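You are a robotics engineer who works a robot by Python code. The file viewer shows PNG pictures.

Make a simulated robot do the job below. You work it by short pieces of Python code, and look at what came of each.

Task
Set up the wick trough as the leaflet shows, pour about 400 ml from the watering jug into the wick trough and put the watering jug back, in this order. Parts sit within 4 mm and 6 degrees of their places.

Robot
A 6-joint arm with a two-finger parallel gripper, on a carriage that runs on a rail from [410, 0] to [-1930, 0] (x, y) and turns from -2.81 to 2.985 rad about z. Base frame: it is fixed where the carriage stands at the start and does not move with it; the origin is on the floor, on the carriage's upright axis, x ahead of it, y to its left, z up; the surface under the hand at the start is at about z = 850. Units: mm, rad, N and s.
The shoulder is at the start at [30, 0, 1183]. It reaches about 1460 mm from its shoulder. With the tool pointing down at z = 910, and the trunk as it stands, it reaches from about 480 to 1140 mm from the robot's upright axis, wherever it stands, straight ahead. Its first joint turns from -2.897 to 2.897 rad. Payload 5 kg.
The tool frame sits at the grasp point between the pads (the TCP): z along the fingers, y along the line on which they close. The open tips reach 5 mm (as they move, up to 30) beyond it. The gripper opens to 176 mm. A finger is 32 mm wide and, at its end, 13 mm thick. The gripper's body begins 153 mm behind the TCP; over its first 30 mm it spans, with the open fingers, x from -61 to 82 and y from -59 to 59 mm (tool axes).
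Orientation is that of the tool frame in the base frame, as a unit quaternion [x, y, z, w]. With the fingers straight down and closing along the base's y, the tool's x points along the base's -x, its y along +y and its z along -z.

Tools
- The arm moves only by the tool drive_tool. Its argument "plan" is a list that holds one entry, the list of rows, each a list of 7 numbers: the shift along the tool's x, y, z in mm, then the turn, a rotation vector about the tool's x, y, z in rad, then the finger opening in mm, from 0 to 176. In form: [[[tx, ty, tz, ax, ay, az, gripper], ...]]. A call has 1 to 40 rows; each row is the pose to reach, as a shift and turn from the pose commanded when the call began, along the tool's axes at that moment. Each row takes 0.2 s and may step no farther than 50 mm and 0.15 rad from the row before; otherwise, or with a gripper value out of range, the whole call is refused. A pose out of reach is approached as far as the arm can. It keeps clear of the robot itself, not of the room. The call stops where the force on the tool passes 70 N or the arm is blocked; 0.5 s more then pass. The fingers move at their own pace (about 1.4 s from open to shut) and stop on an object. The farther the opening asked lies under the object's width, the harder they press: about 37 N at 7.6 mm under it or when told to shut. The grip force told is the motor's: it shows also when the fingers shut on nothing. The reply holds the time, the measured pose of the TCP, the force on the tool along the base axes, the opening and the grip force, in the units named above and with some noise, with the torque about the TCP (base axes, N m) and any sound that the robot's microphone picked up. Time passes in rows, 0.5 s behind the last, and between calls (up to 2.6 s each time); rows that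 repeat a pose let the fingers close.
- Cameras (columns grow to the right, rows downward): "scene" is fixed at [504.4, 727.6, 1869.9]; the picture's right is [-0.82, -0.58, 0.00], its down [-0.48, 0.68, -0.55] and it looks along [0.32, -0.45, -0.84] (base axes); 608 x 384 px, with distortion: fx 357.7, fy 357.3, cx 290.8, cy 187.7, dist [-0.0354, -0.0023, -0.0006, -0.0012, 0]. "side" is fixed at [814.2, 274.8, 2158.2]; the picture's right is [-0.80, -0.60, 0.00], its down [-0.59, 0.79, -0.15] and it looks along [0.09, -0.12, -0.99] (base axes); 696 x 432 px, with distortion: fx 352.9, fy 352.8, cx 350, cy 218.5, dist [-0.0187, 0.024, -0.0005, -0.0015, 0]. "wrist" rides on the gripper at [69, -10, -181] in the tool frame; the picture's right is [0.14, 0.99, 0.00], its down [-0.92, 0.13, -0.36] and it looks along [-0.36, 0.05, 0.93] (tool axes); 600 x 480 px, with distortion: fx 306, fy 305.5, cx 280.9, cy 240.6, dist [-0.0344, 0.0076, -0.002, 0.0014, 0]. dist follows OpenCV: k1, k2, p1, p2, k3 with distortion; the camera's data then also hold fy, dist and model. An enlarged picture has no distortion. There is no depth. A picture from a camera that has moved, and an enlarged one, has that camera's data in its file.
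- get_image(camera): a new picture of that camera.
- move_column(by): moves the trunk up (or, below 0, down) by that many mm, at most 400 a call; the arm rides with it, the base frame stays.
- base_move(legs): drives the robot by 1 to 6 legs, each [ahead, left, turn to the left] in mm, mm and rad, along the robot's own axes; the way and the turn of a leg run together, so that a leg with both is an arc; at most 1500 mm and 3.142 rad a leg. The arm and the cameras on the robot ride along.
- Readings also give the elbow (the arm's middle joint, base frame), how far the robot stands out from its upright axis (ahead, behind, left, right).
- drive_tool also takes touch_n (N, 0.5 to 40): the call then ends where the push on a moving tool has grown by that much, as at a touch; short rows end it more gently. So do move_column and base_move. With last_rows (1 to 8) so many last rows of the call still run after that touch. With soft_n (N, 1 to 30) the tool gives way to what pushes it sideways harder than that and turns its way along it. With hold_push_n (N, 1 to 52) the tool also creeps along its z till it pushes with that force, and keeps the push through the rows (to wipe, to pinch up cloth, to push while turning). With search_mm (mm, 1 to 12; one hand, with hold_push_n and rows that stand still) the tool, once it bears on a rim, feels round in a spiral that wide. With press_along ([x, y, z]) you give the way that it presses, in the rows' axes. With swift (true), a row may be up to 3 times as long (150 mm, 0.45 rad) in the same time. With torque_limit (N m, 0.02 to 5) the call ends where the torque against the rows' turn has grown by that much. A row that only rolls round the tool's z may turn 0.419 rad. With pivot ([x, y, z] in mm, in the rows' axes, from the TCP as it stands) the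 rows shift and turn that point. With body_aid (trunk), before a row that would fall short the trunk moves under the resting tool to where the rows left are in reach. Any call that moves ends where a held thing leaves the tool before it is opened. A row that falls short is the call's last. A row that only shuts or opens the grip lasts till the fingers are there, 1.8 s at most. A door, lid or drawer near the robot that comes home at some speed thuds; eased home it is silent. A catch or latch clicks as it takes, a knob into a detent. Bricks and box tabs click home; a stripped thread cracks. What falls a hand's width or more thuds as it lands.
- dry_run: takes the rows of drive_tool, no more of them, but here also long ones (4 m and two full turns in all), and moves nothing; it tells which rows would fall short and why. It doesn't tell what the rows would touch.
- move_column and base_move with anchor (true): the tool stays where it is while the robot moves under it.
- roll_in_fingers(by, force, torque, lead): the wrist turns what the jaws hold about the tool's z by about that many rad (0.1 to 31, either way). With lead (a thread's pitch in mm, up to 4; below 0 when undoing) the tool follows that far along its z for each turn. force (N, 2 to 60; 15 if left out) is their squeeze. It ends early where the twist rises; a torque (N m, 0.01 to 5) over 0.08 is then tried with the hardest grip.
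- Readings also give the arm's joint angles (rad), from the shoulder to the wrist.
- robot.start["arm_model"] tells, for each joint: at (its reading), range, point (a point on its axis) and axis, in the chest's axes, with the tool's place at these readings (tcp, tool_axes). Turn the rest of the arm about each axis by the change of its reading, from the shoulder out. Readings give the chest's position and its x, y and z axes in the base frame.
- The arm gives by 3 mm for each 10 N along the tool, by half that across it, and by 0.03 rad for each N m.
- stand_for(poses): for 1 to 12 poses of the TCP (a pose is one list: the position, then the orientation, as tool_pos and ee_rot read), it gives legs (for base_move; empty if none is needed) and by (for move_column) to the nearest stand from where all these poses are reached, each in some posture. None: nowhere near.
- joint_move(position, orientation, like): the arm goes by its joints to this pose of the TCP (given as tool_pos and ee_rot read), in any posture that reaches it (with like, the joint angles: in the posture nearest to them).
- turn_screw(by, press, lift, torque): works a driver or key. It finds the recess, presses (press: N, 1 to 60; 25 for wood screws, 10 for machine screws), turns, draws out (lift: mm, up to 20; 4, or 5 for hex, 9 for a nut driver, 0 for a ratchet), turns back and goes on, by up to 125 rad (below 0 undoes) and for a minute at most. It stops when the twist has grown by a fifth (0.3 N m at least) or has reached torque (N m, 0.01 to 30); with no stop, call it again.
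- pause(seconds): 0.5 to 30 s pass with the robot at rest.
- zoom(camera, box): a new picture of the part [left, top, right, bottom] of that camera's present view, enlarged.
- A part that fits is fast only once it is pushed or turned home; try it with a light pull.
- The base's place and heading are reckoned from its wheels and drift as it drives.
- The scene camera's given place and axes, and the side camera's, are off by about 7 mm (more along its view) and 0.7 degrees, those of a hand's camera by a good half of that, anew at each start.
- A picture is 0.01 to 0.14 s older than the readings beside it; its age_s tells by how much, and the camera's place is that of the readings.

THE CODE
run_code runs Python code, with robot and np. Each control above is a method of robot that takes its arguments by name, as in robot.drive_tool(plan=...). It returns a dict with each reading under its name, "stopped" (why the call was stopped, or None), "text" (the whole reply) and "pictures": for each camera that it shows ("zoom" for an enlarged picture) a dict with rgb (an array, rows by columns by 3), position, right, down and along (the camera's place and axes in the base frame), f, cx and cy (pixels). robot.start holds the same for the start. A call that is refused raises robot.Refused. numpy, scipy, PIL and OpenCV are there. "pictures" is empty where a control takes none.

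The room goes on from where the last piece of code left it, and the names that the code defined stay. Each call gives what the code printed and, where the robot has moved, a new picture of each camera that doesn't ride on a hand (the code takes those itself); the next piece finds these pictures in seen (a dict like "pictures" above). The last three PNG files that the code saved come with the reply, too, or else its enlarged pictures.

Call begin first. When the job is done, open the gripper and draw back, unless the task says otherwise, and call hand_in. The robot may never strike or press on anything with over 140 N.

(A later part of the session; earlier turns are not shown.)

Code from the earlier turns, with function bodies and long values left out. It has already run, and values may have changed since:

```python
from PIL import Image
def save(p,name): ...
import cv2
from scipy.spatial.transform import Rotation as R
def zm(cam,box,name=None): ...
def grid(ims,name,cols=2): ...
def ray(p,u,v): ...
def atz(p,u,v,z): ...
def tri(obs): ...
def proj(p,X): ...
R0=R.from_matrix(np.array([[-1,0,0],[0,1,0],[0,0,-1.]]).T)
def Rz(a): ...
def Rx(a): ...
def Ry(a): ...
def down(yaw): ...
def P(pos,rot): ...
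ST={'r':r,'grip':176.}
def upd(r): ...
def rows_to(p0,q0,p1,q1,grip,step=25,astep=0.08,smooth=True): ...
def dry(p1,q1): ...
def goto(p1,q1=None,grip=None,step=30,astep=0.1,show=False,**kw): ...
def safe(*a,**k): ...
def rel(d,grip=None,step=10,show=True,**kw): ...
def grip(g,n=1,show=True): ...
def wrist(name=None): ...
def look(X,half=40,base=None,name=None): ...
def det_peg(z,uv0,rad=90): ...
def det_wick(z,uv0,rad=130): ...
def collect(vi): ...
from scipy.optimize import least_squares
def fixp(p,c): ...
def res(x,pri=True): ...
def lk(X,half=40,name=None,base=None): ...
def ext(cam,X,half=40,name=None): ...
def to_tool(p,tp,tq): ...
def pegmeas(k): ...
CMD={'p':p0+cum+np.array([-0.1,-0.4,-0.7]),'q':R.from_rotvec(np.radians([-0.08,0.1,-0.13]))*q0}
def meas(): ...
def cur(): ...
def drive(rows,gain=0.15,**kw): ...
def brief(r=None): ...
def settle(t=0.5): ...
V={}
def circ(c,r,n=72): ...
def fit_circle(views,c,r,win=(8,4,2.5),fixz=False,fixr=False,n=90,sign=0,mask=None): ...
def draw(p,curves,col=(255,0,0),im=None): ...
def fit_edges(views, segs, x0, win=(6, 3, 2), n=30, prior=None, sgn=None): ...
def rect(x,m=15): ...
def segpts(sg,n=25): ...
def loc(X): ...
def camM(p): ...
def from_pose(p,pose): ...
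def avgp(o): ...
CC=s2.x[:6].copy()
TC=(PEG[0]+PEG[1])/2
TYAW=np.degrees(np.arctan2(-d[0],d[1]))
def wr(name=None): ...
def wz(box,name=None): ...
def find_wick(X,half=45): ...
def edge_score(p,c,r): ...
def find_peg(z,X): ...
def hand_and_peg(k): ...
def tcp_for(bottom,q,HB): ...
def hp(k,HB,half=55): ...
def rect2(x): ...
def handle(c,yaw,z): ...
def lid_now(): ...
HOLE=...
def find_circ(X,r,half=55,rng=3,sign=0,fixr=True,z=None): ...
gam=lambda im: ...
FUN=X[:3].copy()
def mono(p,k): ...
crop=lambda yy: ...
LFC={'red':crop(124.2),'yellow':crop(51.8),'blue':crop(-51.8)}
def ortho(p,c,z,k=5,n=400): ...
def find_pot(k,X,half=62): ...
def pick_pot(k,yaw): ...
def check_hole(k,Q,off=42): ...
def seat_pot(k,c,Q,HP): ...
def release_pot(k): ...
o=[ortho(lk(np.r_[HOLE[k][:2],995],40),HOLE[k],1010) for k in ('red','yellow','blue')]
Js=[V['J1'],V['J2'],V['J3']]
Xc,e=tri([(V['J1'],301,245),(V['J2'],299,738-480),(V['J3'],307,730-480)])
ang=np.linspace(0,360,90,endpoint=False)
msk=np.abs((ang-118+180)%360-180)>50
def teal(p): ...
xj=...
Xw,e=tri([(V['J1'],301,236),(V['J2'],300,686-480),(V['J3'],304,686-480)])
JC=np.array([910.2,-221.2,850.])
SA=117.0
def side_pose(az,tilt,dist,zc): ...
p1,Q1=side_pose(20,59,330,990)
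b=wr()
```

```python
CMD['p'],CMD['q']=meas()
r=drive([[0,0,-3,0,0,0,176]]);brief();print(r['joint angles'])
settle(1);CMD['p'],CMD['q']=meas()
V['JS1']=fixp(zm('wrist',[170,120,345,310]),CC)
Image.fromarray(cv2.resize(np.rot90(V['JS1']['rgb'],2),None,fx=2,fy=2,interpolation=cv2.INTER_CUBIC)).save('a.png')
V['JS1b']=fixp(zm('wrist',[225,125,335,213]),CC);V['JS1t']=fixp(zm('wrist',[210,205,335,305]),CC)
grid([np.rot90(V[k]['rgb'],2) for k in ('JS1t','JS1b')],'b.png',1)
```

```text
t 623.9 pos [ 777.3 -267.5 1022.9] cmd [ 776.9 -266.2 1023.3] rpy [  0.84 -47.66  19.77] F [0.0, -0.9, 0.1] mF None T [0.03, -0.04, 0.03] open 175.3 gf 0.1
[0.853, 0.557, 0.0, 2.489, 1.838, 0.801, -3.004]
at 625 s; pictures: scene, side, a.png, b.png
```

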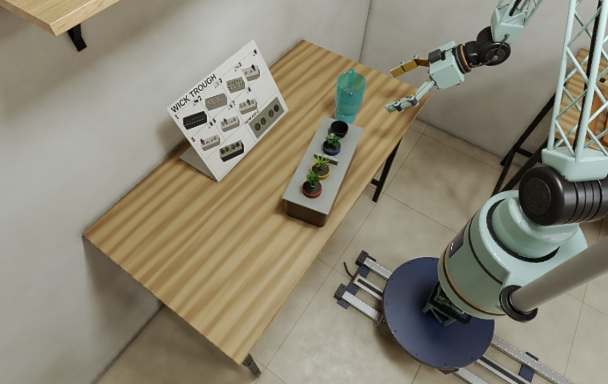

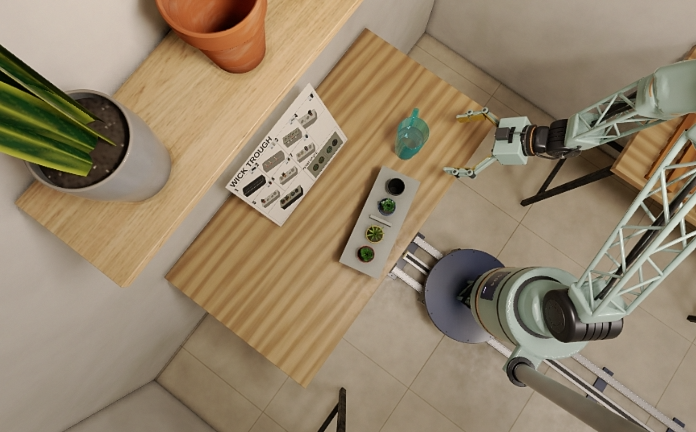

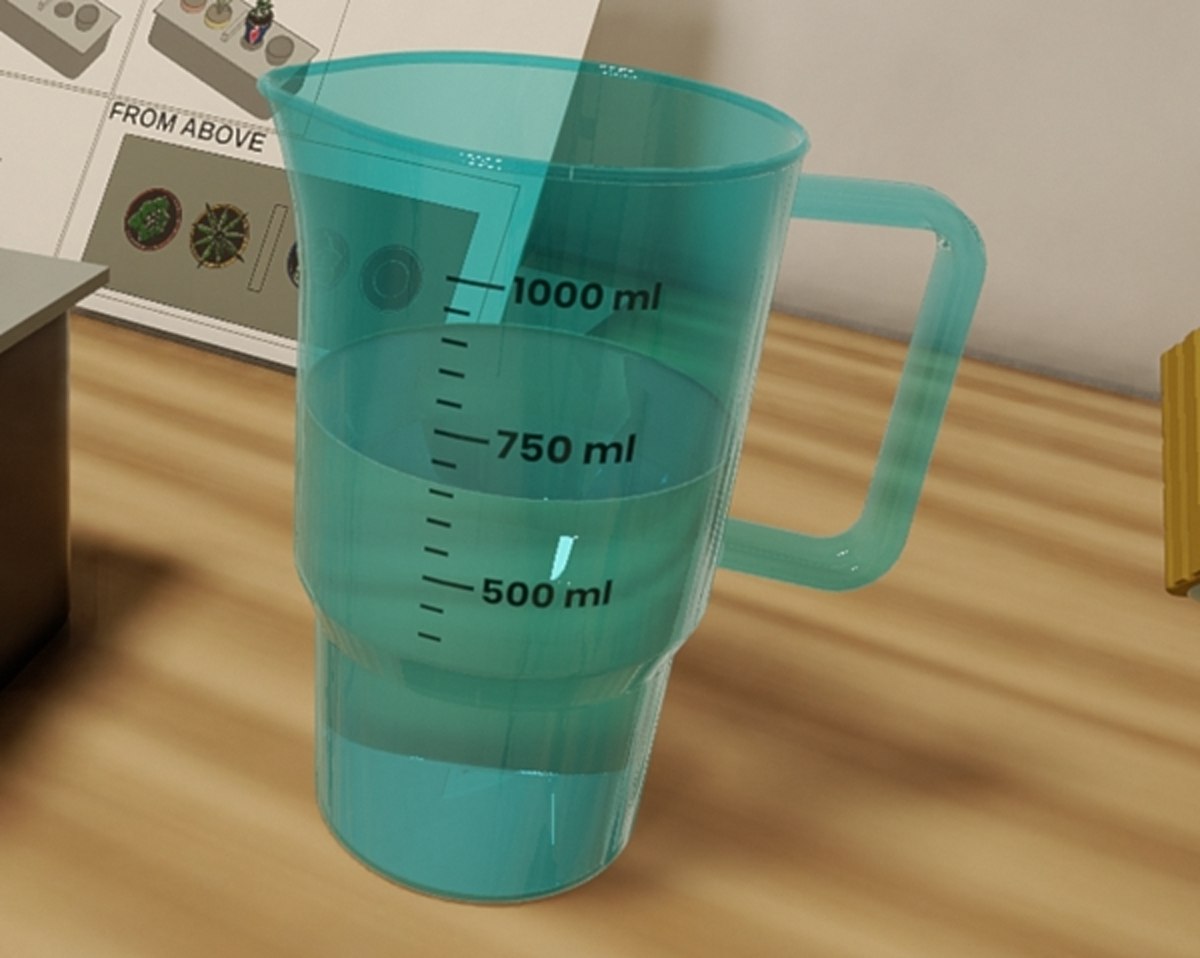

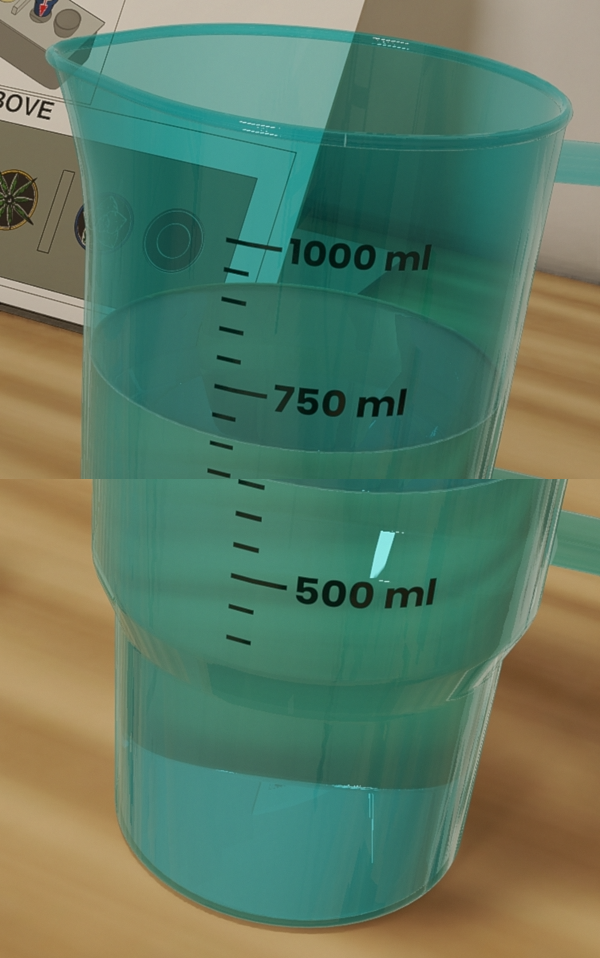

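```python
p=V['JS1']
def px(u,v): return 599-(u-0.5)/2,479-(v-0.5)/2
def tang(u,v):
    o,d=ray(p,*px(u,v));t=-((o-JC)[:2]@d[:2])/(d[:2]@d[:2]);X=o+t*d
    return round(float(np.linalg.norm((X-JC)[:2])),1),round(float(X[2]-850),1)
print('left',[tang(*q) for q in [(316,800),(315,700),(315,625),(296,565),(296,450),(299,300),(296,220),(286,150),(272,108),(257,83)]])
print('right',[tang(*q) for q in [(633,840),(655,745),(674,660),(705,612),(722,545),(757,380),(797,185),(810,145)]])
sv=Rz(SA).apply([1,0,0]);nv=Rz(SA+90).apply([1,0,0])
def onplane(u,v,off=0):
    o,d=ray(p,*px(u,v));t=(off-(o-JC)@nv)/(d@nv);X=o+t*d-JC;return round(float(X@sv),1),round(float(X[2]),1)
print('handle',[onplane(*q,off=o_) for q,o_ in [((830,177),-8),((830,222),8),((986,262),8),((935,262),-8),((900,555),8),((770,580),8),((770,525),-8),((830,590),8)]])
print('spout',onplane(258,82))
def oncyl(u,v,r):
    o,d=ray(p,*px(u,v));a=d[:2]@d[:2];b=2*((o-JC)[:2]@d[:2]);c=(o-JC)[:2]@(o-JC)[:2]-r*r
    t=(-b-np.sqrt(b*b-4*a*c))/(2*a);X=o+t*d-JC;return round(float(X[2]),1),round(float(np.degrees(np.arctan2(X[1],X[0]))%360),1)
print('ticks',[(m,oncyl(u,v,52.5)) for m,u,v in [(1000,460,280),(750,447,433),(700,444,463),(650,441,493),(500,434,579),(400,429,637)]])
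print('water',oncyl(540,499,50.5),oncyl(440,483,50.5),'rim',oncyl(572,168,53),'base',oncyl(490,904,41),'step',oncyl(500,678,51),oncyl(500,708,43))
```

```text
left [(40.4, -1.4), (42.4, 28.5), (43.7, 49.8), (49.0, 66.3), (50.6, 96.2), (51.9, 132.5), (53.5, 150.7), (56.4, 165.9), (59.8, 174.7), (63.0, 179.9)]
right [(40.3, -1.2), (41.8, 27.8), (42.9, 52.3), (48.1, 67.1), (49.3, 85.1), (50.6, 126.3), (51.6, 170.4), (52.8, 179.1)]
handle [(-62.4, 167.6), (-59.7, 161.8), (-94.9, 156.0), (-89.8, 150.3), (-90.6, 83.9), (-61.5, 74.7), (-63.7, 80.9), (-76.0, 73.3)]
spout (63.2, 178.7)
ticks [(1000, (155.6, 185.7)), (750, (124.3, 186.2)), (700, (117.8, 186.2)), (650, (111.3, 186.1)), (500, (92.0, 186.5)), (400, (78.4, 186.7))]
water (112.4, 207.8) (112.3, 184.9) rim (179.8, 205.6) base (4.1, 209.8) step (71.0, 203.7) (58.2, 205.2)
at 625 s; pictures: none, as the robot has not moved
```

```python
AM=robot.start['arm_model'];IDX=[0,1,3,4,5,6]
def fk(q,chest):
    Rm=np.eye(3);t=np.zeros(3);pts=[]
    for i in range(7):
        pts.append(Rm@np.array(AM['point'][i])+t+chest)
        if i==2: continue
        a=np.array(AM['axis'][i]);a=a/np.linalg.norm(a);pt=np.array(AM['point'][i])
        Ri=R.from_rotvec(a*(q[i]-AM['at'][i])).as_matrix()
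        t=Rm@(pt-Ri@pt)+t;Rm=Rm@Ri
    return Rm@np.array(AM['tcp'])+t+chest,R.from_matrix(Rm@np.array(AM['tool_axes']).T),pts
def ik(p,Q,q0,chest):
    def f(x):
        q=np.zeros(7);q[IDX]=x;pp,QQ,_=fk(q,chest)
        return np.r_[pp-p,300*(QQ*Q.inv()).as_rotvec()]
    s_=least_squares(f,np.array(q0)[IDX]);q=np.zeros(7);q[IDX]=s_.x
    return q,np.linalg.norm(s_.fun)
r=ST['r'];print(fk(r['joint angles'],np.array(r['chest position']))[0],r['tool_pos'],r['chest position'])
# jug model (frame: x spout, z up, origin bottom centre)
ZP=[0,56,69,170,178.5];RO=[40.5,43.2,49.3,52,53]
def r_out(z,phi):
    sp=10*np.clip((z-135)/43.5,0,1)**2*np.exp(-(phi/0.33)**2)
    return np.interp(z,ZP,RO)+sp
gx,gy,gz=np.meshgrid(np.arange(-64,64,1.5)+.75,np.arange(-54,54,1.5)+.75,np.arange(0,178.5,1.5)+.75,indexing='ij')
def r_in(z,phi): return np.interp(z,[0,57,70,85,108,140,178.5],[38.8,41.3,47.6,48.4,49.6,50.4,51.2])+10*np.clip((z-135)/43.5,0,1)**2*np.exp(-(phi/0.33)**2)
ins=(np.hypot(gx,gy)<r_in(gz,np.arctan2(gy,gx)))&(gz>4.5)
VX=np.stack([gx[ins],gy[ins],gz[ins]],1);dv=1.5**3/1000
print('V at ticks',[(h,round((np.clip((h-VX[:,2])/1.5+.5,0,1)).sum()*dv)) for h in (50,55,60,78.4,92,112.4,124.3,155.6)])
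LIP=np.array([62,0,178.5])
def vmax(th,head=0):
    up=np.array([-np.sin(np.radians(th)),0,np.cos(np.radians(th))]);m=(VX-LIP)@up<head
    return m.sum()*dv,VX[m].mean(0)
for th in (40,44,46,50,55,60,65,68,70,72,74,76,80): print(th,round(vmax(th)[0]),round(vmax(th,2)[0]),vmax(th)[1].round())
```

```text
[ 778.196 -266.973 1022.066] [777.6, -267.3, 1022.7] [208.3, -0.1, 1183.1]
V at ticks [(50, 229), (55, 255), (60, 283), (78.4, 407), (92, 507), (112.4, 663), (124.3, 756), (155.6, 1006)]
40 779 800 [ 5.  0. 75.]
44 719 742 [ 7.  0. 71.]
46 687 710 [ 7.  0. 70.]
50 618 641 [ 9.  0. 66.]
55 523 547 [11.  0. 61.]
60 410 436 [15.  0. 57.]
65 282 308 [21.  0. 54.]
68 211 234 [25.  0. 52.]
70 166 188 [27.  0. 51.]
72 125 145 [30.  0. 50.]
74 88 105 [32.  0. 48.]
76 56 69 [35.  0. 47.]
80 8 16 [39.  0. 40.]
at 625 s; pictures: none, as the robot has not moved
```

```python
def boxpts(xr,yr,zr,st=8):
    g=[np.linspace(a,b,max(2,int((b-a)/st)+1)) for a,b in (xr,yr,zr)]
    return np.stack(np.meshgrid(*g),-1).reshape(-1,3)
def hand_pts(w):
    h=w/2;o=[]
    for s_ in (1,-1):
        for xr,yr,zr in [((-16,16),(h,h+20),(-5,30)),((-21,21),(h,h+34),(-85,-2)),((-21,21),(35,max(70,h+30)),(-153,-85))]:
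            o.append(boxpts(xr,yr,zr)*[1,s_,1])
    o+=[boxpts((-61,50),(-65,65),(-260,-153),12),boxpts((50,105),(-35,15),(-225,-165),12),boxpts((-70,70),(-70,70),(-410,-260),20)]
    return np.vstack(o)
zz,ph=np.meshgrid(np.linspace(0,178.5,50),np.linspace(-np.pi,np.pi,73));rr=r_out(zz,ph)
JP=np.vstack([np.stack([rr*np.cos(ph),rr*np.sin(ph),zz],-1).reshape(-1,3),boxpts((-95,-50),(-8,8),(74,168))])
def clear(X):
    L=Rz(-TYAW).apply(X-[TC[0],TC[1],0])
    d=np.stack([np.abs(L[:,0])-73.5,np.abs(L[:,1])-186,L[:,2]-954],1)
    dt=np.linalg.norm(np.clip(d,0,None),axis=1)+np.minimum(d.max(1),0)
    def cyl(c,r_,top):
        d=np.stack([np.linalg.norm(X[:,:2]-c[:2],axis=1)-r_,X[:,2]-top],1)
        return np.linalg.norm(np.clip(d,0,None),axis=1)+np.minimum(d.max(1),0)
    tb=np.where(X[:,0]>675,X[:,2]-850,1e3)
    return dict(trough=round(dt.min(),1),funnel=round(cyl(FUN,30,989.5).min(),1),plant=round(cyl(HOLE['blue'],30,1025).min(),1),table=round(tb.min(),1))
def grasp_in_jug(tau,zc,lead=8):
    # jug frame: hand sits on +y side, tool z toward -y and down, tool x up
    zt=np.array([0,-np.cos(np.radians(tau)),-np.sin(np.radians(tau))]);xt=np.array([0,-np.sin(np.radians(tau)),np.cos(np.radians(tau))]);yt=np.cross(zt,xt)
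    return np.array([0,0,zc])-lead*zt,R.from_matrix(np.stack([xt,yt,zt],1))
def jug_pose(lip,az,th):
    Q=Rz(az)*Ry(th);return np.array(lip)-Q.apply(LIP),Q
for tau in (18,22,26):
    gp,gq=grasp_in_jug(tau,38)
    tp=JC+Rz(SA).apply(gp);tq=Rz(SA)*gq
    print('tau',tau,'grasp',tp,clear(tp+tq.apply(hand_pts(110))))
    chest=np.array([-50,0,1183.]);q,e=ik(tp,tq,[0.5,0.8,0,1.8,1.5,1.0,0.1],chest);print('  q',q,e)
    for az in (117,102,90,80):
        out=[]
        for th in (46,50,66):
            lip=FUN+[0,0,16]-Rz(az).apply([12,0,0])
            jp,jq=jug_pose(lip,az,th);tp=jp+jq.apply(gp);tq=jq*gq
            c1=clear(jp+jq.apply(JP));c2=clear(tp+tq.apply(hand_pts(84)))
            q2,e=ik(tp,tq,q,chest)
            print('   az',az,'th',th,'jug',list(c1.values()),'hand',list(c2.values()),q2[IDX].round(2),round(e,1))
```

```text
float64(23.9), np.float64(55.2), np.float64(128.5), np.float64(36.0)] [ 0.4   1.01  2.02  2.48  1.27 -0.76] 0.0
   az 117 th 50 jug [np.float64(17.5), np.float64(8.8), np.float64(53.9), np.float64(57.1)] hand [np.float64(29.9), np.float64(61.0), np.float64(134.3), np.float64(43.5)] [ 0.4   1.01  2.03  2.5   1.28 -0.83] 0.0
   az 117 th 66 jug [np.float64(37.4), np.float64(14.8), np.float64(53.9), np.float64(102.4)] hand [np.float64(47.5), np.float64(79.8), np.float64(142.3), np.float64(78.6)] [ 0.39  0.98  2.05  2.56  1.35 -1.11] 0.0
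   az 102 th 46 jug [np.float64(14.8), np.float64(7.1), np.float64(54.7), np.float64(46.9)] hand [np.float64(9.4), np.float64(55.2), np.float64(126.6), np.float64(36.0)] [ 0.32  1.    2.18  2.84  1.39 -0.84] 0.0
   az 102 th 50 jug [np.float64(19.7), np.float64(8.8), np.float64(54.7), np.float64(57.1)] hand [np.float64(14.5), np.float64(61.0), np.float64(131.8), np.float64(43.5)] [ 0.32  0.99  2.18  2.86  1.4  -0.91] 0.0
   az 102 th 66 jug [np.float64(38.7), np.float64(14.8), np.float64(55.0), np.float64(102.4)] hand [np.float64(30.7), np.float64(79.8), np.float64(127.3), np.float64(78.6)] [ 0.31  0.96  2.2   2.91  1.46 -1.17] 0.0
   az 90 th 46 jug [np.float64(13.2), np.float64(7.1), np.float64(54.3), np.float64(46.9)] hand [np.float64(-0.5), np.float64(55.2), np.float64(119.8), np.float64(36.0)] [ 0.22  1.    2.26  3.15  1.47 -0.83] 0.0
   az 90 th 50 jug [np.float64(18.3), np.float64(8.8), np.float64(54.3), np.float64(57.1)] hand [np.float64(4.5), np.float64(61.0), np.float64(118.6), np.float64(43.5)] [ 0.22  0.99  2.27  3.16  1.49 -0.89] 0.0
   az 90 th 66 jug [np.float64(37.9), np.float64(14.8), np.float64(54.3), np.float64(102.4)] hand [np.float64(21.5), np.float64(79.8), np.float64(113.8), np.float64(78.6)] [ 0.21  0.96  2.28  3.22  1.54 -1.16] 0.0
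   az 80 th 46 jug [np.float64(9.5), np.float64(7.1), np.float64(52.9), np.float64(46.9)] hand [np.float64(-4.4), np.float64(55.2), np.float64(108.0), np.float64(36.0)] [ 0.12  1.    2.3   3.42  1.51 -0.78] 0.0
   az 80 th 50 jug [np.float64(14.7), np.float64(8.8), np.float64(52.9), np.float64(57.1)] hand [np.float64(0.3), np.float64(61.0), np.float64(106.8), np.float64(43.5)] [ 0.12  0.99  2.31  3.43  1.52 -0.85] 0.0
   az 80 th 66 jug [np.float64(35.8), np.float64(14.8), np.float64(52.7), np.float64(102.4)] hand [np.float64(16.8), np.float64(79.8), np.float64(101.7), np.float64(78.6)] [ 0.1   0.96  2.31  3.5   1.57 -1.12] 0.0
tau 22 grasp [ 903.591 -224.567  890.997] {'trough': np.float64(39.7), 'funnel': np.float64(70.4), 'plant': np.float64(143.8), 'table': np.float64(14.9)}
  q [0.512 1.059 0.    1.842 2.059 1.063 0.229] 4.184589210340348e-13
   az 117 th 46 jug [np.float64(12.4), np.float64(7.1), np.float64(53.9), np.float64(46.9)] hand [np.float64(21.5), np.float64(53.6), np.float64(126.9), np.float64(36.8)] [ 0.38  0.99  2.04  2.56  1.21 -0.78] 0.0
   az 117 th 50 jug [np.float64(17.5), np.float64(8.8), np.float64(53.9), np.float64(57.1)] hand [np.float64(26.1), np.float64(59.1), np.float64(132.5), np.float64(44.3)] [ 0.38  0.98  2.05  2.58  1.23 -0.85] 0.0
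   az 117 th 66 jug [np.float64(37.4), np.float64(14.8), np.float64(53.9), np.float64(102.4)] hand [np.float64(41.8), np.float64(77.0), np.float64(129.1), np.float64(79.1)] [ 0.36  0.96  2.08  2.65  1.32 -1.13] 0.0
   az 102 th 46 jug [np.float64(14.8), np.float64(7.1), np.float64(54.7), np.float64(46.9)] hand [np.float64(5.7), np.float64(53.6), np.float64(120.9), np.float64(36.8)] [ 0.29  0.97  2.19  2.92  1.32 -0.84] 0.0
   az 102 th 50 jug [np.float64(19.7), np.float64(8.8), np.float64(54.7), np.float64(57.1)] hand [np.float64(9.8), np.float64(59.1), np.float64(119.5), np.float64(44.3)] [ 0.29  0.97  2.19  2.94  1.34 -0.91] 0.0
   az 102 th 66 jug [np.float64(38.7), np.float64(14.8), np.float64(55.0), np.float64(102.4)] hand [np.float64(25.1), np.float64(77.0), np.float64(114.1), np.float64(79.1)] [ 0.27  0.94  2.21  3.02  1.43 -1.18] 0.0
   az 90 th 46 jug [np.float64(13.2), np.float64(7.1), np.float64(54.3), np.float64(46.9)] hand [np.float64(-2.9), np.float64(53.6), np.float64(107.9), np.float64(36.8)] [ 0.19  0.97  2.26  3.23  1.4  -0.83] 0.0
   az 90 th 50 jug [np.float64(18.3), np.float64(8.8), np.float64(54.3), np.float64(57.1)] hand [np.float64(2.2), np.float64(59.1), np.float64(106.5), np.float64(44.3)] [ 0.19  0.96  2.27  3.25  1.41 -0.9 ] 0.0
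   az 90 th 66 jug [np.float64(37.9), np.float64(14.8), np.float64(54.3), np.float64(102.4)] hand [np.float64(16.7), np.float64(77.0), np.float64(100.6), np.float64(79.1)] [ 0.17  0.94  2.28  3.33  1.49 -1.17] 0.0
   az 80 th 46 jug [np.float64(9.5), np.float64(7.1), np.float64(52.9), np.float64(46.9)] hand [np.float64(-5.8), np.float64(53.6), np.float64(96.3), np.float64(36.8)] [ 0.1   0.97  2.29  3.49  1.42 -0.8 ] 0.0
   az 80 th 50 jug [np.float64(14.7), np.float64(8.8), np.float64(52.9), np.float64(57.1)] hand [np.float64(-0.7), np.float64(59.1), np.float64(94.8), np.float64(44.3)] [ 0.09  0.96  2.29  3.52  1.44 -0.87] 0.0
   az 80 th 66 jug [np.float64(35.8), np.float64(14.8), np.float64(52.7), np.float64(102.4)] hand [np.float64(13.0), np.float64(77.0), np.float64(88.7), np.float64(79.1)] [ 0.07  0.94  2.3   3.6   1.51 -1.14] 0.0
tau 26 grasp [ 903.793 -224.464  891.507] {'trough': np.float64(39.3), 'funnel': np.float64(70.0), 'plant': np.float64(143.4), 'table': np.float64(14.0)}
  q [0.502 1.03  0.    1.84  2.033 0.979 0.27 ] 5.981660890692504e-13
   az 117 th 46 jug [np.float64(12.4), np.float64(7.1), np.float64(53.9), np.float64(46.9)] hand [np.float64(16.8), np.float64(51.7), np.float64(123.1), np.float64(37.7)] [ 0.35  0.96  2.06  2.64  1.16 -0.8 ] 0.0
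   az 117 th 50 jug [np.float64(17.5), np.float64(8.8), np.float64(53.9), np.float64(57.1)] hand [np.float64(21.2), np.float64(56.9), np.float64(121.7), np.float64(45.0)] [ 0.35  0.96  2.07  2.66  1.18 -0.87] 0.0
   az 117 th 66 jug [np.float64(37.4), np.float64(14.8), np.float64(53.9), np.float64(102.4)] hand [np.float64(36.3), np.float64(73.5), np.float64(116.0), np.float64(79.6)] [ 0.33  0.94  2.1   2.75  1.3  -1.15] 0.0
   az 102 th 46 jug [np.float64(14.8), np.float64(7.1), np.float64(54.7), np.float64(46.9)] hand [np.float64(1.5), np.float64(51.7), np.float64(109.1), np.float64(37.7)] [ 0.26  0.95  2.19  3.01  1.26 -0.86] 0.0
   az 102 th 50 jug [np.float64(19.7), np.float64(8.8), np.float64(54.7), np.float64(57.1)] hand [np.float64(4.4), np.float64(56.9), np.float64(107.4), np.float64(45.0)] [ 0.26  0.94  2.2   3.03  1.28 -0.92] 0.0
   az 102 th 66 jug [np.float64(38.7), np.float64(14.8), np.float64(55.0), np.float64(102.4)] hand [np.float64(20.2), np.float64(73.5), np.float64(100.9), np.float64(79.6)] [ 0.23  0.93  2.22  3.12  1.39 -1.19] 0.0
   az 90 th 46 jug [np.float64(13.2), np.float64(7.1), np.float64(54.3), np.float64(46.9)] hand [np.float64(-4.9), np.float64(51.7), np.float64(96.5), np.float64(37.7)] [ 0.16  0.94  2.26  3.31  1.32 -0.85] 0.0
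   az 90 th 50 jug [np.float64(18.3), np.float64(8.8), np.float64(54.3), np.float64(57.1)] hand [np.float64(-0.1), np.float64(56.9), np.float64(94.7), np.float64(45.0)] [ 0.16  0.94  2.26  3.34  1.34 -0.91] 0.0
   az 90 th 66 jug [np.float64(37.9), np.float64(14.8), np.float64(54.3), np.float64(102.4)] hand [np.float64(12.5), np.float64(73.5), np.float64(87.6), np.float64(79.6)] [ 0.13  0.93  2.27  3.43  1.44 -1.18] 0.0
   az 80 th 46 jug [np.float64(9.5), np.float64(7.1), np.float64(52.9), np.float64(46.9)] hand [np.float64(-6.6), np.float64(51.7), np.float64(85.2), np.float64(37.7)] [ 0.07  0.94  2.28  3.57  1.33 -0.82] 0.0
   az 80 th 50 jug [np.float64(14.7), np.float64(8.8), np.float64(52.9), np.float64(57.1)] hand [np.float64(-3.1), np.float64(56.9), np.float64(83.3), np.float64(45.0)] [ 0.06  0.94  2.28  3.6   1.35 -0.89] 0.0
   az 80 th 66 jug [np.float64(35.8), np.float64(14.8), np.float64(52.7), np.float64(102.4)] hand [np.float64(9.7), np.float64(73.5), np.float64(75.8), np.float64(79.6)] [ 0.03  0.92  2.28  3.7   1.44 -1.16] 0.0
at 625 s; pictures: none, as the robot has not moved
```

```python
def dry_rows(rows): return robot.dry_run(plan=[rows])['text']
_goto=goto
def safe(p1,q1=None,grip=None,step=30,astep=0.1,show=False,**kw):
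    if q1 is None: q1=cur()[1]
    t=dry(p1,q1)
    if not t.startswith('every row'): raise RuntimeError(t)
    r=_goto(p1,q1,grip,step,astep,show,**kw)
    if r['stopped']: raise RuntimeError('stopped: '+str(r['stopped']))
    return r
r=upd(robot.base_move(legs=[[-260,0,0]]));print(r['text'])
settle(0.5);CMD['p'],CMD['q']=meas()
rows=[[0,0,0,0,0,float(a),176] for a in np.linspace(0.1,1.55,15)]
print(dry_rows(rows));drive(rows);drive(rows);brief();print(ST['r']['joint angles'])
```

```text
clock: 627.0
tool_pos: [518.2, -267.1, 1023.4]
ee_rot: [-0.16, 0.901, 0.075, 0.397]
contact_force: [-0.5, 0.1, 0.4]
ft_torque: [0.02, -0.06, -0.04]
opening: 175.3
grip_force: 0.1
joint angles: [0.853, 0.557, 0.0, 2.489, 1.841, 0.803, -3.005]
elbow: [226.9, -286.2, 1710.1]
trunk travel left (down, up): [-150.0, 200.0]
robot x, y, heading: [-52.9, 0.3, 0.002]
stands out: [692.0, 2108.0, 348.0, 417.0]
chest position: [-51.4, -0.5, 1181.3]
chest axes: [[1.0, -0.0001, 0.0], [0.0001, 1.0, 0.0], [0.0, 0.0, 1.0]]
every row is in reach
t 634.6 pos [ 517.2 -267.9 1022.8] cmd [ 517.2 -268.  1022.4] rpy [   1.88   47.7  -156.97] F [-0.5, -0.1, 0.8] mF None T [-0.01, 0.06, 0.01] open 175.3 gf 0.1
[0.852, 0.555, 0.0, 2.491, 1.847, 0.805, 0.093]
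at 635 s; pictures: scene, side
```

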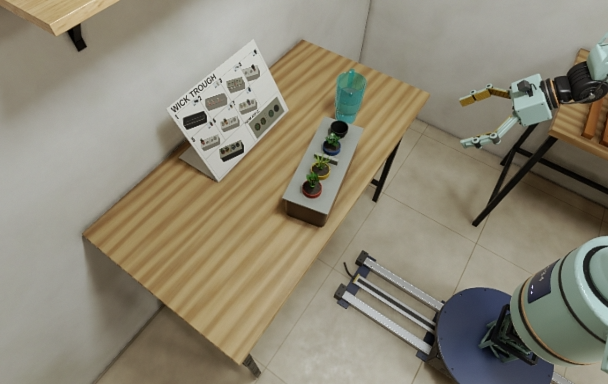

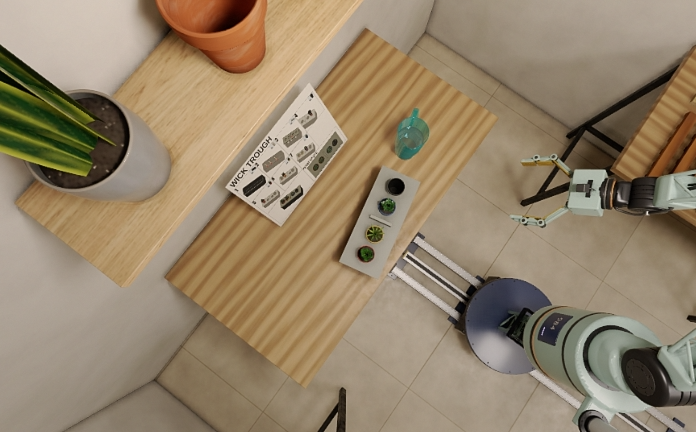

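```python
def QS(az,tau):
    return Rz(az+90)*grasp_in_jug(tau,0)[1]
safe([760,-200,1140],QS(20,50),step=22);settle(1)
K=[]
for pos,Q in [([850,-60,1110],QS(15,55)),([880,-130,1130],QS(35,50)),([900,-215,1140],QS(25,60)),([810,-160,1080],QS(27,30))]:
    safe(pos,Q,step=15,astep=0.06);settle(1)
    K.append((lk(FUN,45),lk([910,-221,1000],100),wr()))
Fn,e=fit_circle([k[0] for k in K],FUN,29.9,win=(16,8,4,2.5),fixr=True);print(Fn,e,FUN)
grid([gam(draw(k[0],[circ(Fn[:3],29.9,36)])) for k in K]+[draw(k[1],[circ([910.2,-221.2,1028],53.2,48),circ([910.2,-221.2,850],40.5,36)]) for k in K],'a.png',4)
```

```text
[848.242 -43.892 987.807  29.9  ] 0.07960373600464729 [848.898 -44.053 989.4  ]
at 653 s; pictures: scene, side
```

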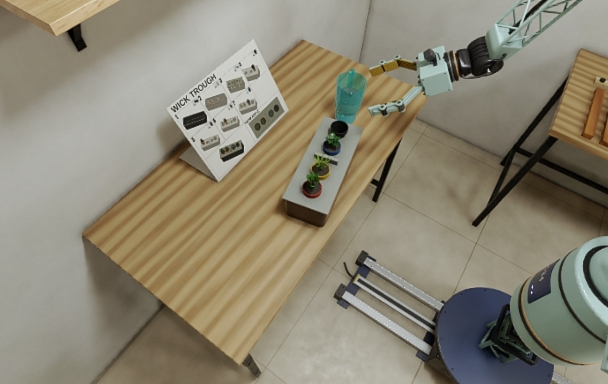

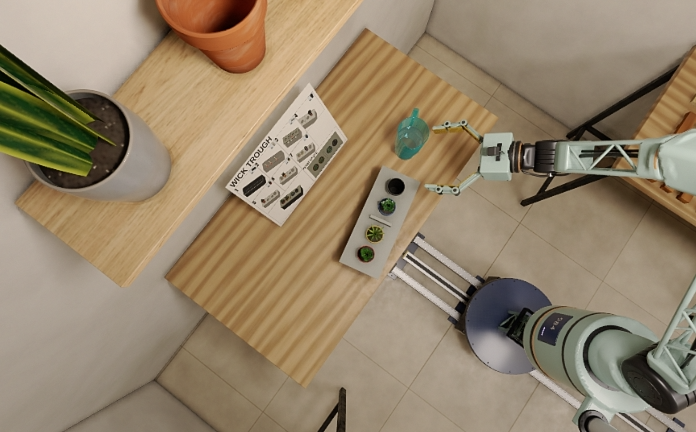

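```python
xj,e=fit_circle([teal(k[1]) for k in K],[909.6,-221.1,1027],53.2,win=(6,4,2.5),sign=-1,mask=msk);print(xj,e)
grid([gam(draw(k[0],[circ(Fn[:3],29.9,36)])) for k in K],'a.png',2)
grid([draw(k[1],[circ(xj[:3],xj[3],48),circ([xj[0],xj[1],849],40.5,36),[np.array([xj[0],xj[1],1027])+sv*63],[np.array([xj[0],xj[1],1008])-sv*95]]) for k in K],'b.png',2)
```

```text
[ 909.259 -221.312 1026.357   53.622] 0.10894289128460723
at 653 s; pictures: a.png, b.png
```

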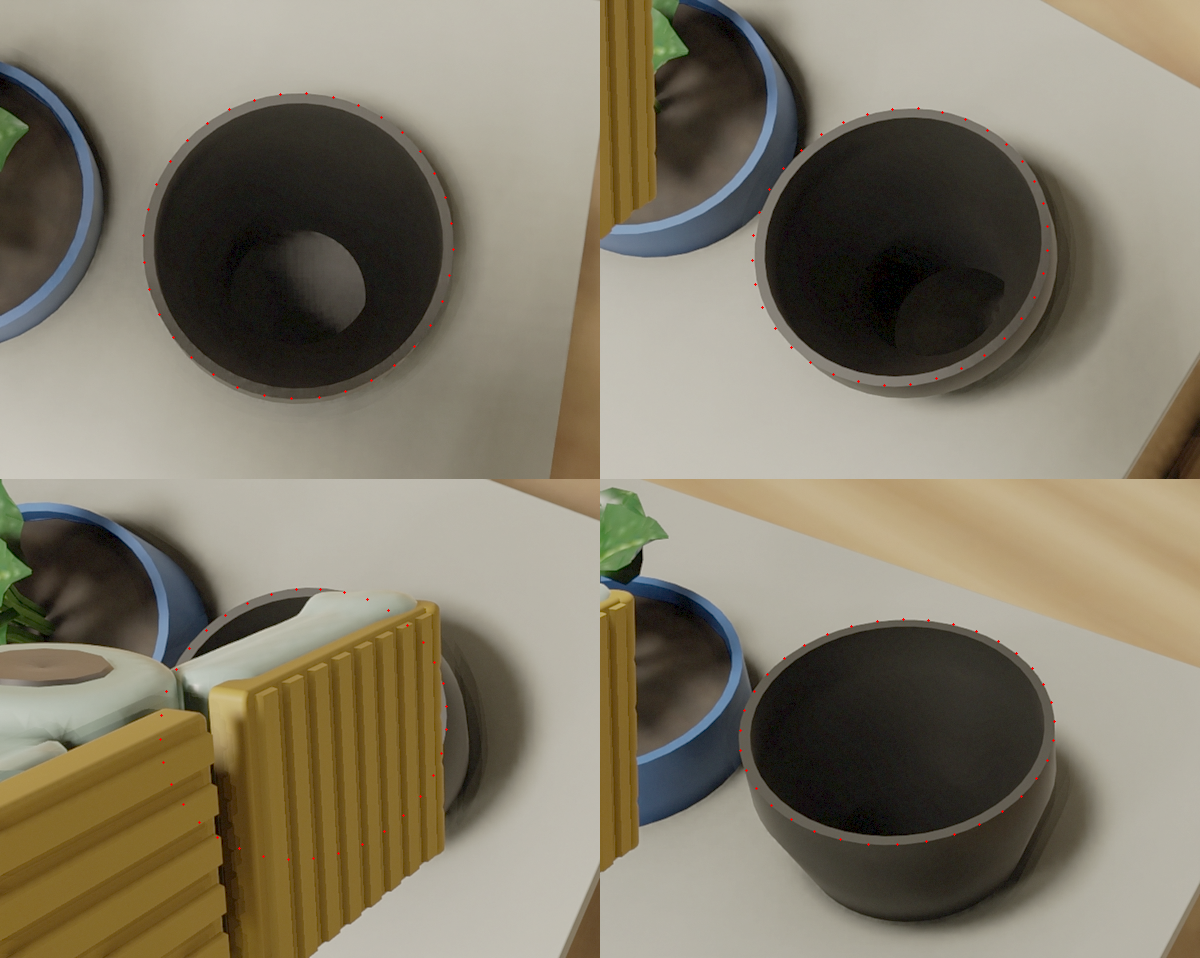

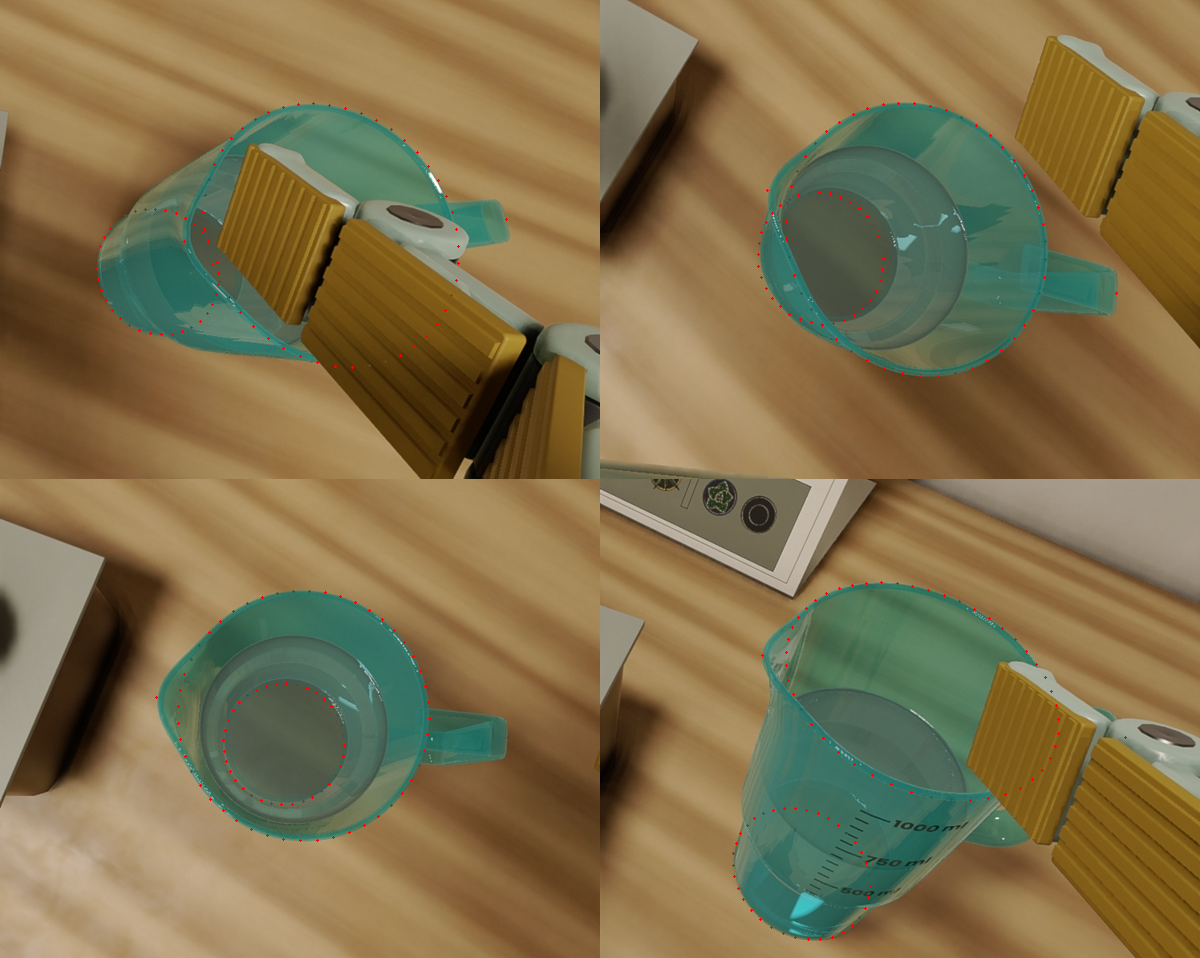

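```python
FUN=np.array([848.3,-43.9,988.3]);JC=np.array([909.3,-221.3,849.0])
GP,GQ=grasp_in_jug(18,35.5)
TG=JC+Rz(SA).apply(GP);QG=Rz(SA)*GQ;fv=Rz(SA-90).apply([1,0,0]);print(TG,clear(TG+QG.apply(hand_pts(112))))
pre=TG-fv*110
print(clear(pre+QG.apply(hand_pts(112))))
safe(np.r_[pre[:2]-fv[:2]*20,1060],QG,grip=114,step=15,astep=0.06)
safe(pre+[0,0,40],QG,step=15);settle(1)
F0=[]
for i in range(3): F0.append(settle(10)['mean force'])
print(F0)
safe(pre,QG,step=8,touch_n=5);settle(1)
b=wr();z=lk(JC+[0,0,30],90)
grid([draw(b,[circ(JC,40.5,36)]),draw(z,[circ(JC,40.5,36)]),ext('scene',pre+fv*40+[0,0,20],45),ext('side',pre+fv*40,45)],'a.png');brief();print(ST['r']['joint angles'])
```

```text
[ 902.521 -224.754  886.972] {'trough': np.float64(39.1), 'funnel': np.float64(70.1), 'plant': np.float64(143.2), 'table': np.float64(12.5)}
{'trough': np.float64(73.7), 'funnel': np.float64(125.6), 'plant': np.float64(192.1), 'table': np.float64(12.5)}
[[-0.01, 0.02, 0.04], [0.03, -0.01, 0.03], [-0.03, 0.01, -0.01]]
t 692.4 pos [ 804.8 -274.   887.1] cmd [ 804.6 -274.6  887. ] rpy [  -0.17   71.94 -153.26] F [0.2, 0.0, -0.2] mF [0.36, 0.09, -0.15] T [-0.01, -0.01, -0.01] open 113.6 gf 0.0
[0.654, 1.073, 0.0, 1.963, 1.983, 1.211, 0.103]
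at 692 s; pictures: scene, side, a.png
```

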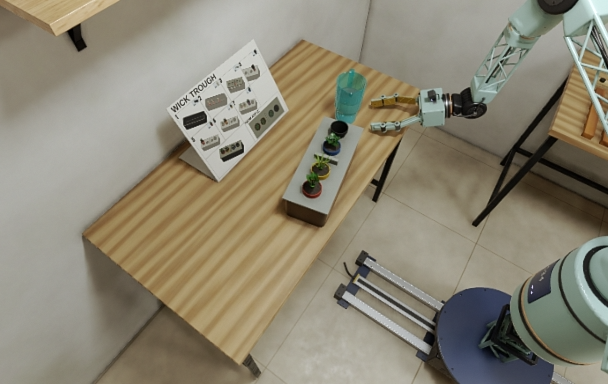

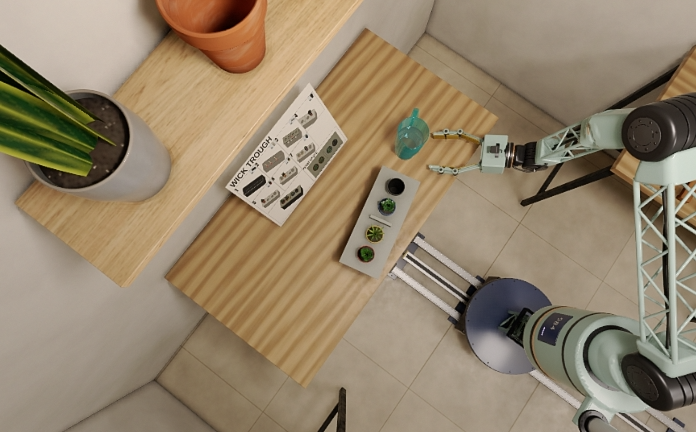

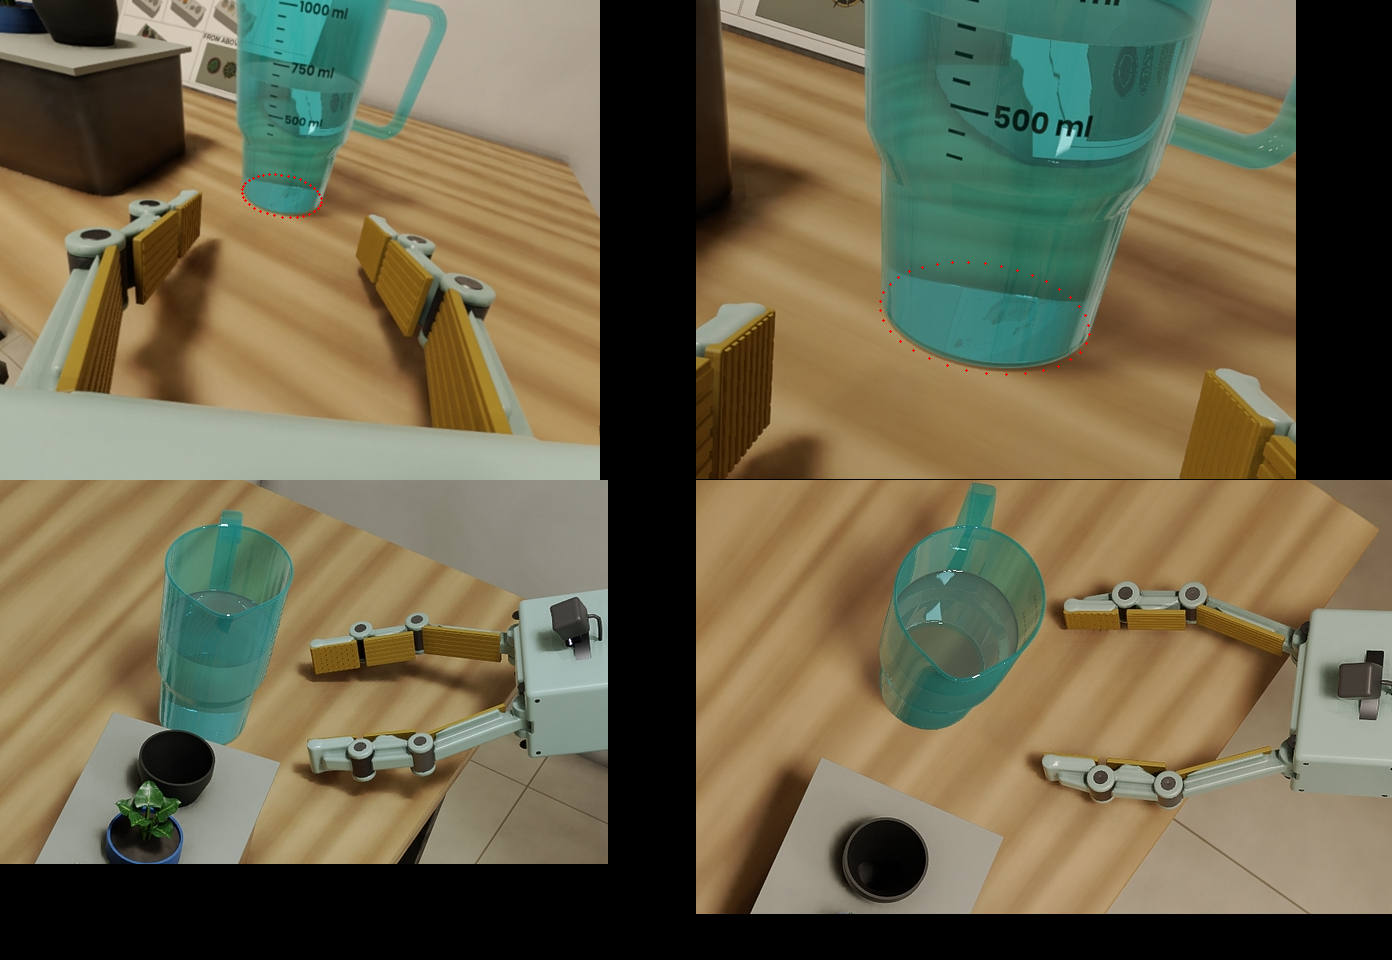

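```python
V['lev0']=wz([225,30,365,142]);V['lev0b']=wz([215,105,360,222]);PRE=cur()
safe(TG-fv*50,QG,step=10,touch_n=4)
safe(TG,QG,step=5,touch_n=4);settle(1)
b=wr();z=lk(JC+[0,0,35],130)
grid([V['lev0'],draw(z,[circ(JC,40.5,36),circ(JC+[0,0,69],49.3,36)]),ext('scene',JC+[0,0,60],32),ext('side',JC+[0,0,60],32)],'a.png');brief()
```

```text
t 699.5 pos [ 902.6 -225.1  886.9] cmd [ 902.5 -224.8  887. ] rpy [  -0.17   71.94 -153.26] F [0.1, -0.5, 0.4] mF [0.08, 0.19, -0.11] T [-0.03, 0.03, -0.02] open 113.6 gf 0.1
at 700 s; pictures: scene, side, a.png
```

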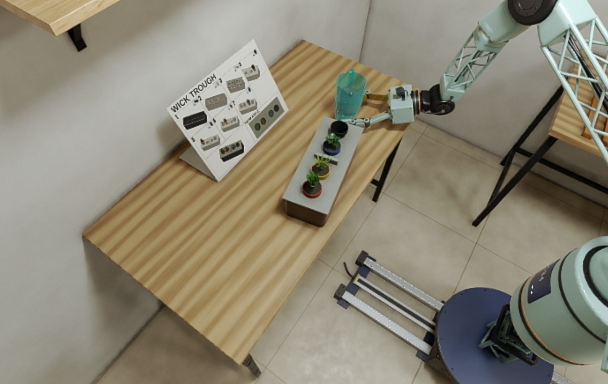

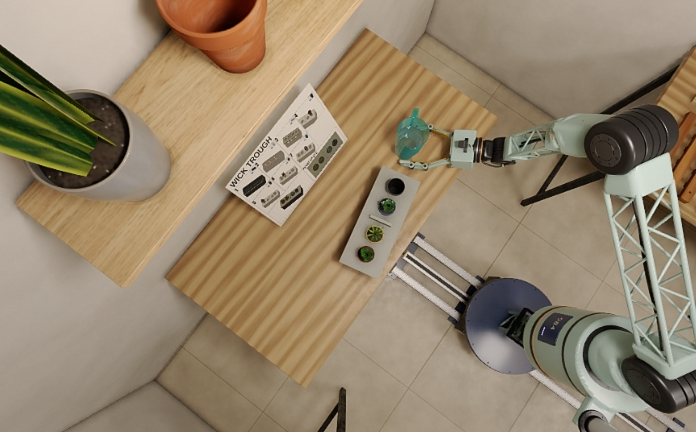

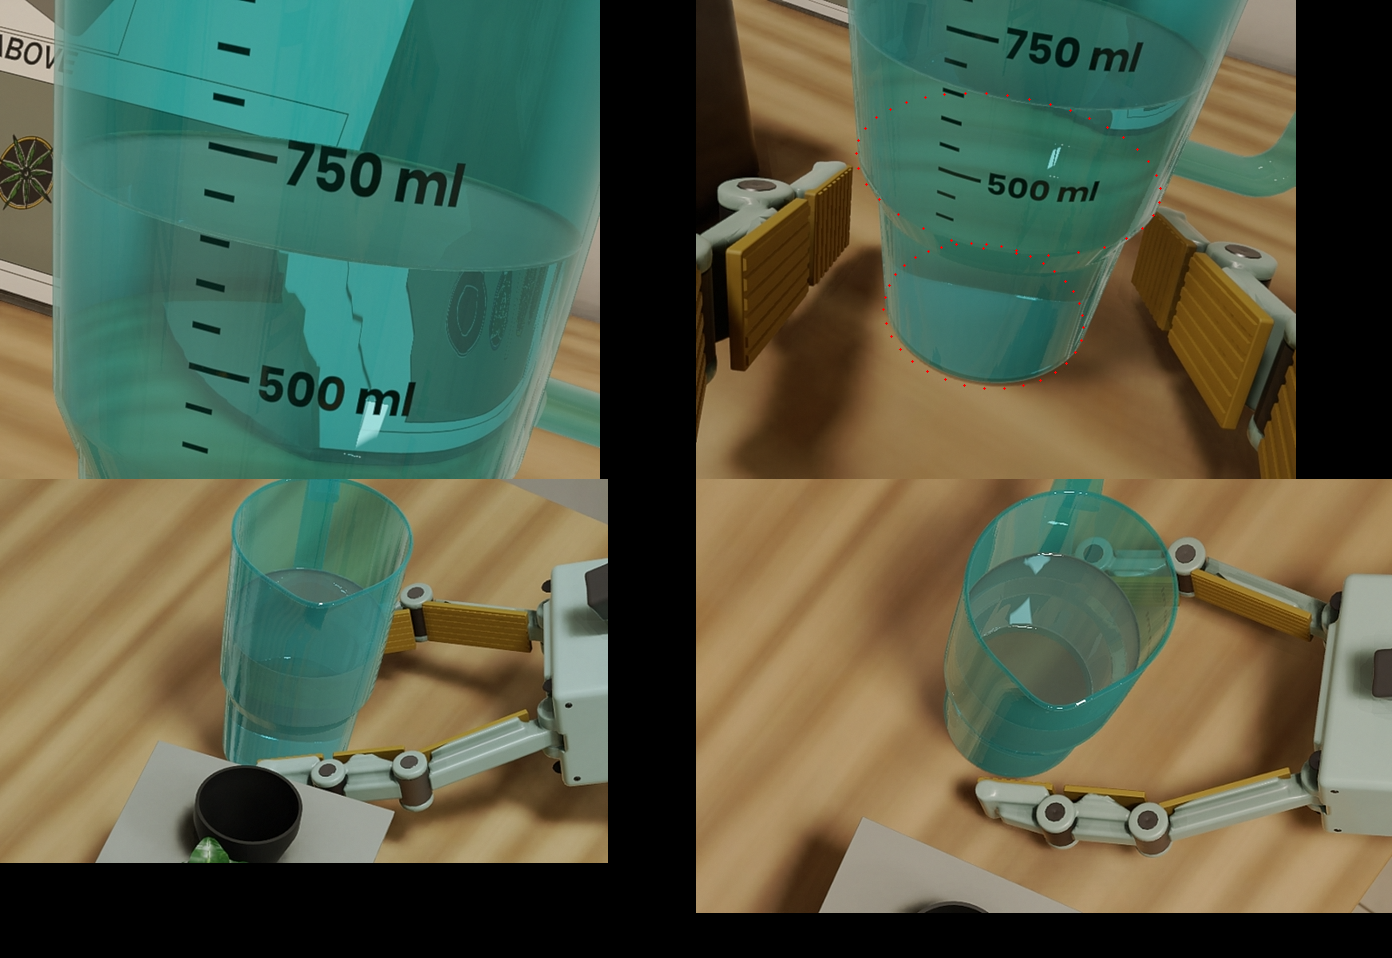

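```python
brief(settle(0.5))
assert np.linalg.norm(meas()[0]-TG)<3 and ST['r']['opening']>110
V['g0']=lk(JC+[0,0,55],130)
r=drive([[0,0,0,0,0,0,g_] for g_ in (104,96,90,86,82,78,72,72,72)]);brief()
brief(settle(1))
V['g1']=lk(JC+[0,0,55],130)
grid([draw(V[k],[circ(JC,40.5,36),circ(JC+[0,0,69],49.3,36)]) for k in ('g0','g1')]+[ext('scene',JC+[0,0,70],34),ext('side',JC+[0,0,70],34)],'a.png')
```

```text
t 700.0 pos [ 902.6 -225.1  886.9] cmd [ 902.5 -224.8  887. ] rpy [  -0.17   71.94 -153.26] F [0.4, 0.5, -1.2] mF [0.05, -0.26, 0.14] T [0.01, 0.01, 0.0] open 113.6 gf 0.0
t 702.4 pos [ 902.5 -225.3  887. ] cmd [ 902.5 -224.8  887. ] rpy [  -0.32   72.04 -153.5 ] F [0.2, -0.3, 1.1] mF [-0.05, 0.05, 0.14] T [-0.06, -0.11, -0.05] open 85.3 gf 35.5
t 703.4 pos [ 902.5 -225.3  886.9] cmd [ 902.5 -224.8  887. ] rpy [  -0.32   72.04 -153.5 ] F [0.7, -0.4, -0.3] mF [-0.2, 0.2, 0.31] T [-0.14, 0.07, 0.07] open 85.3 gf 35.2
at 703 s; pictures: scene, side, a.png
```

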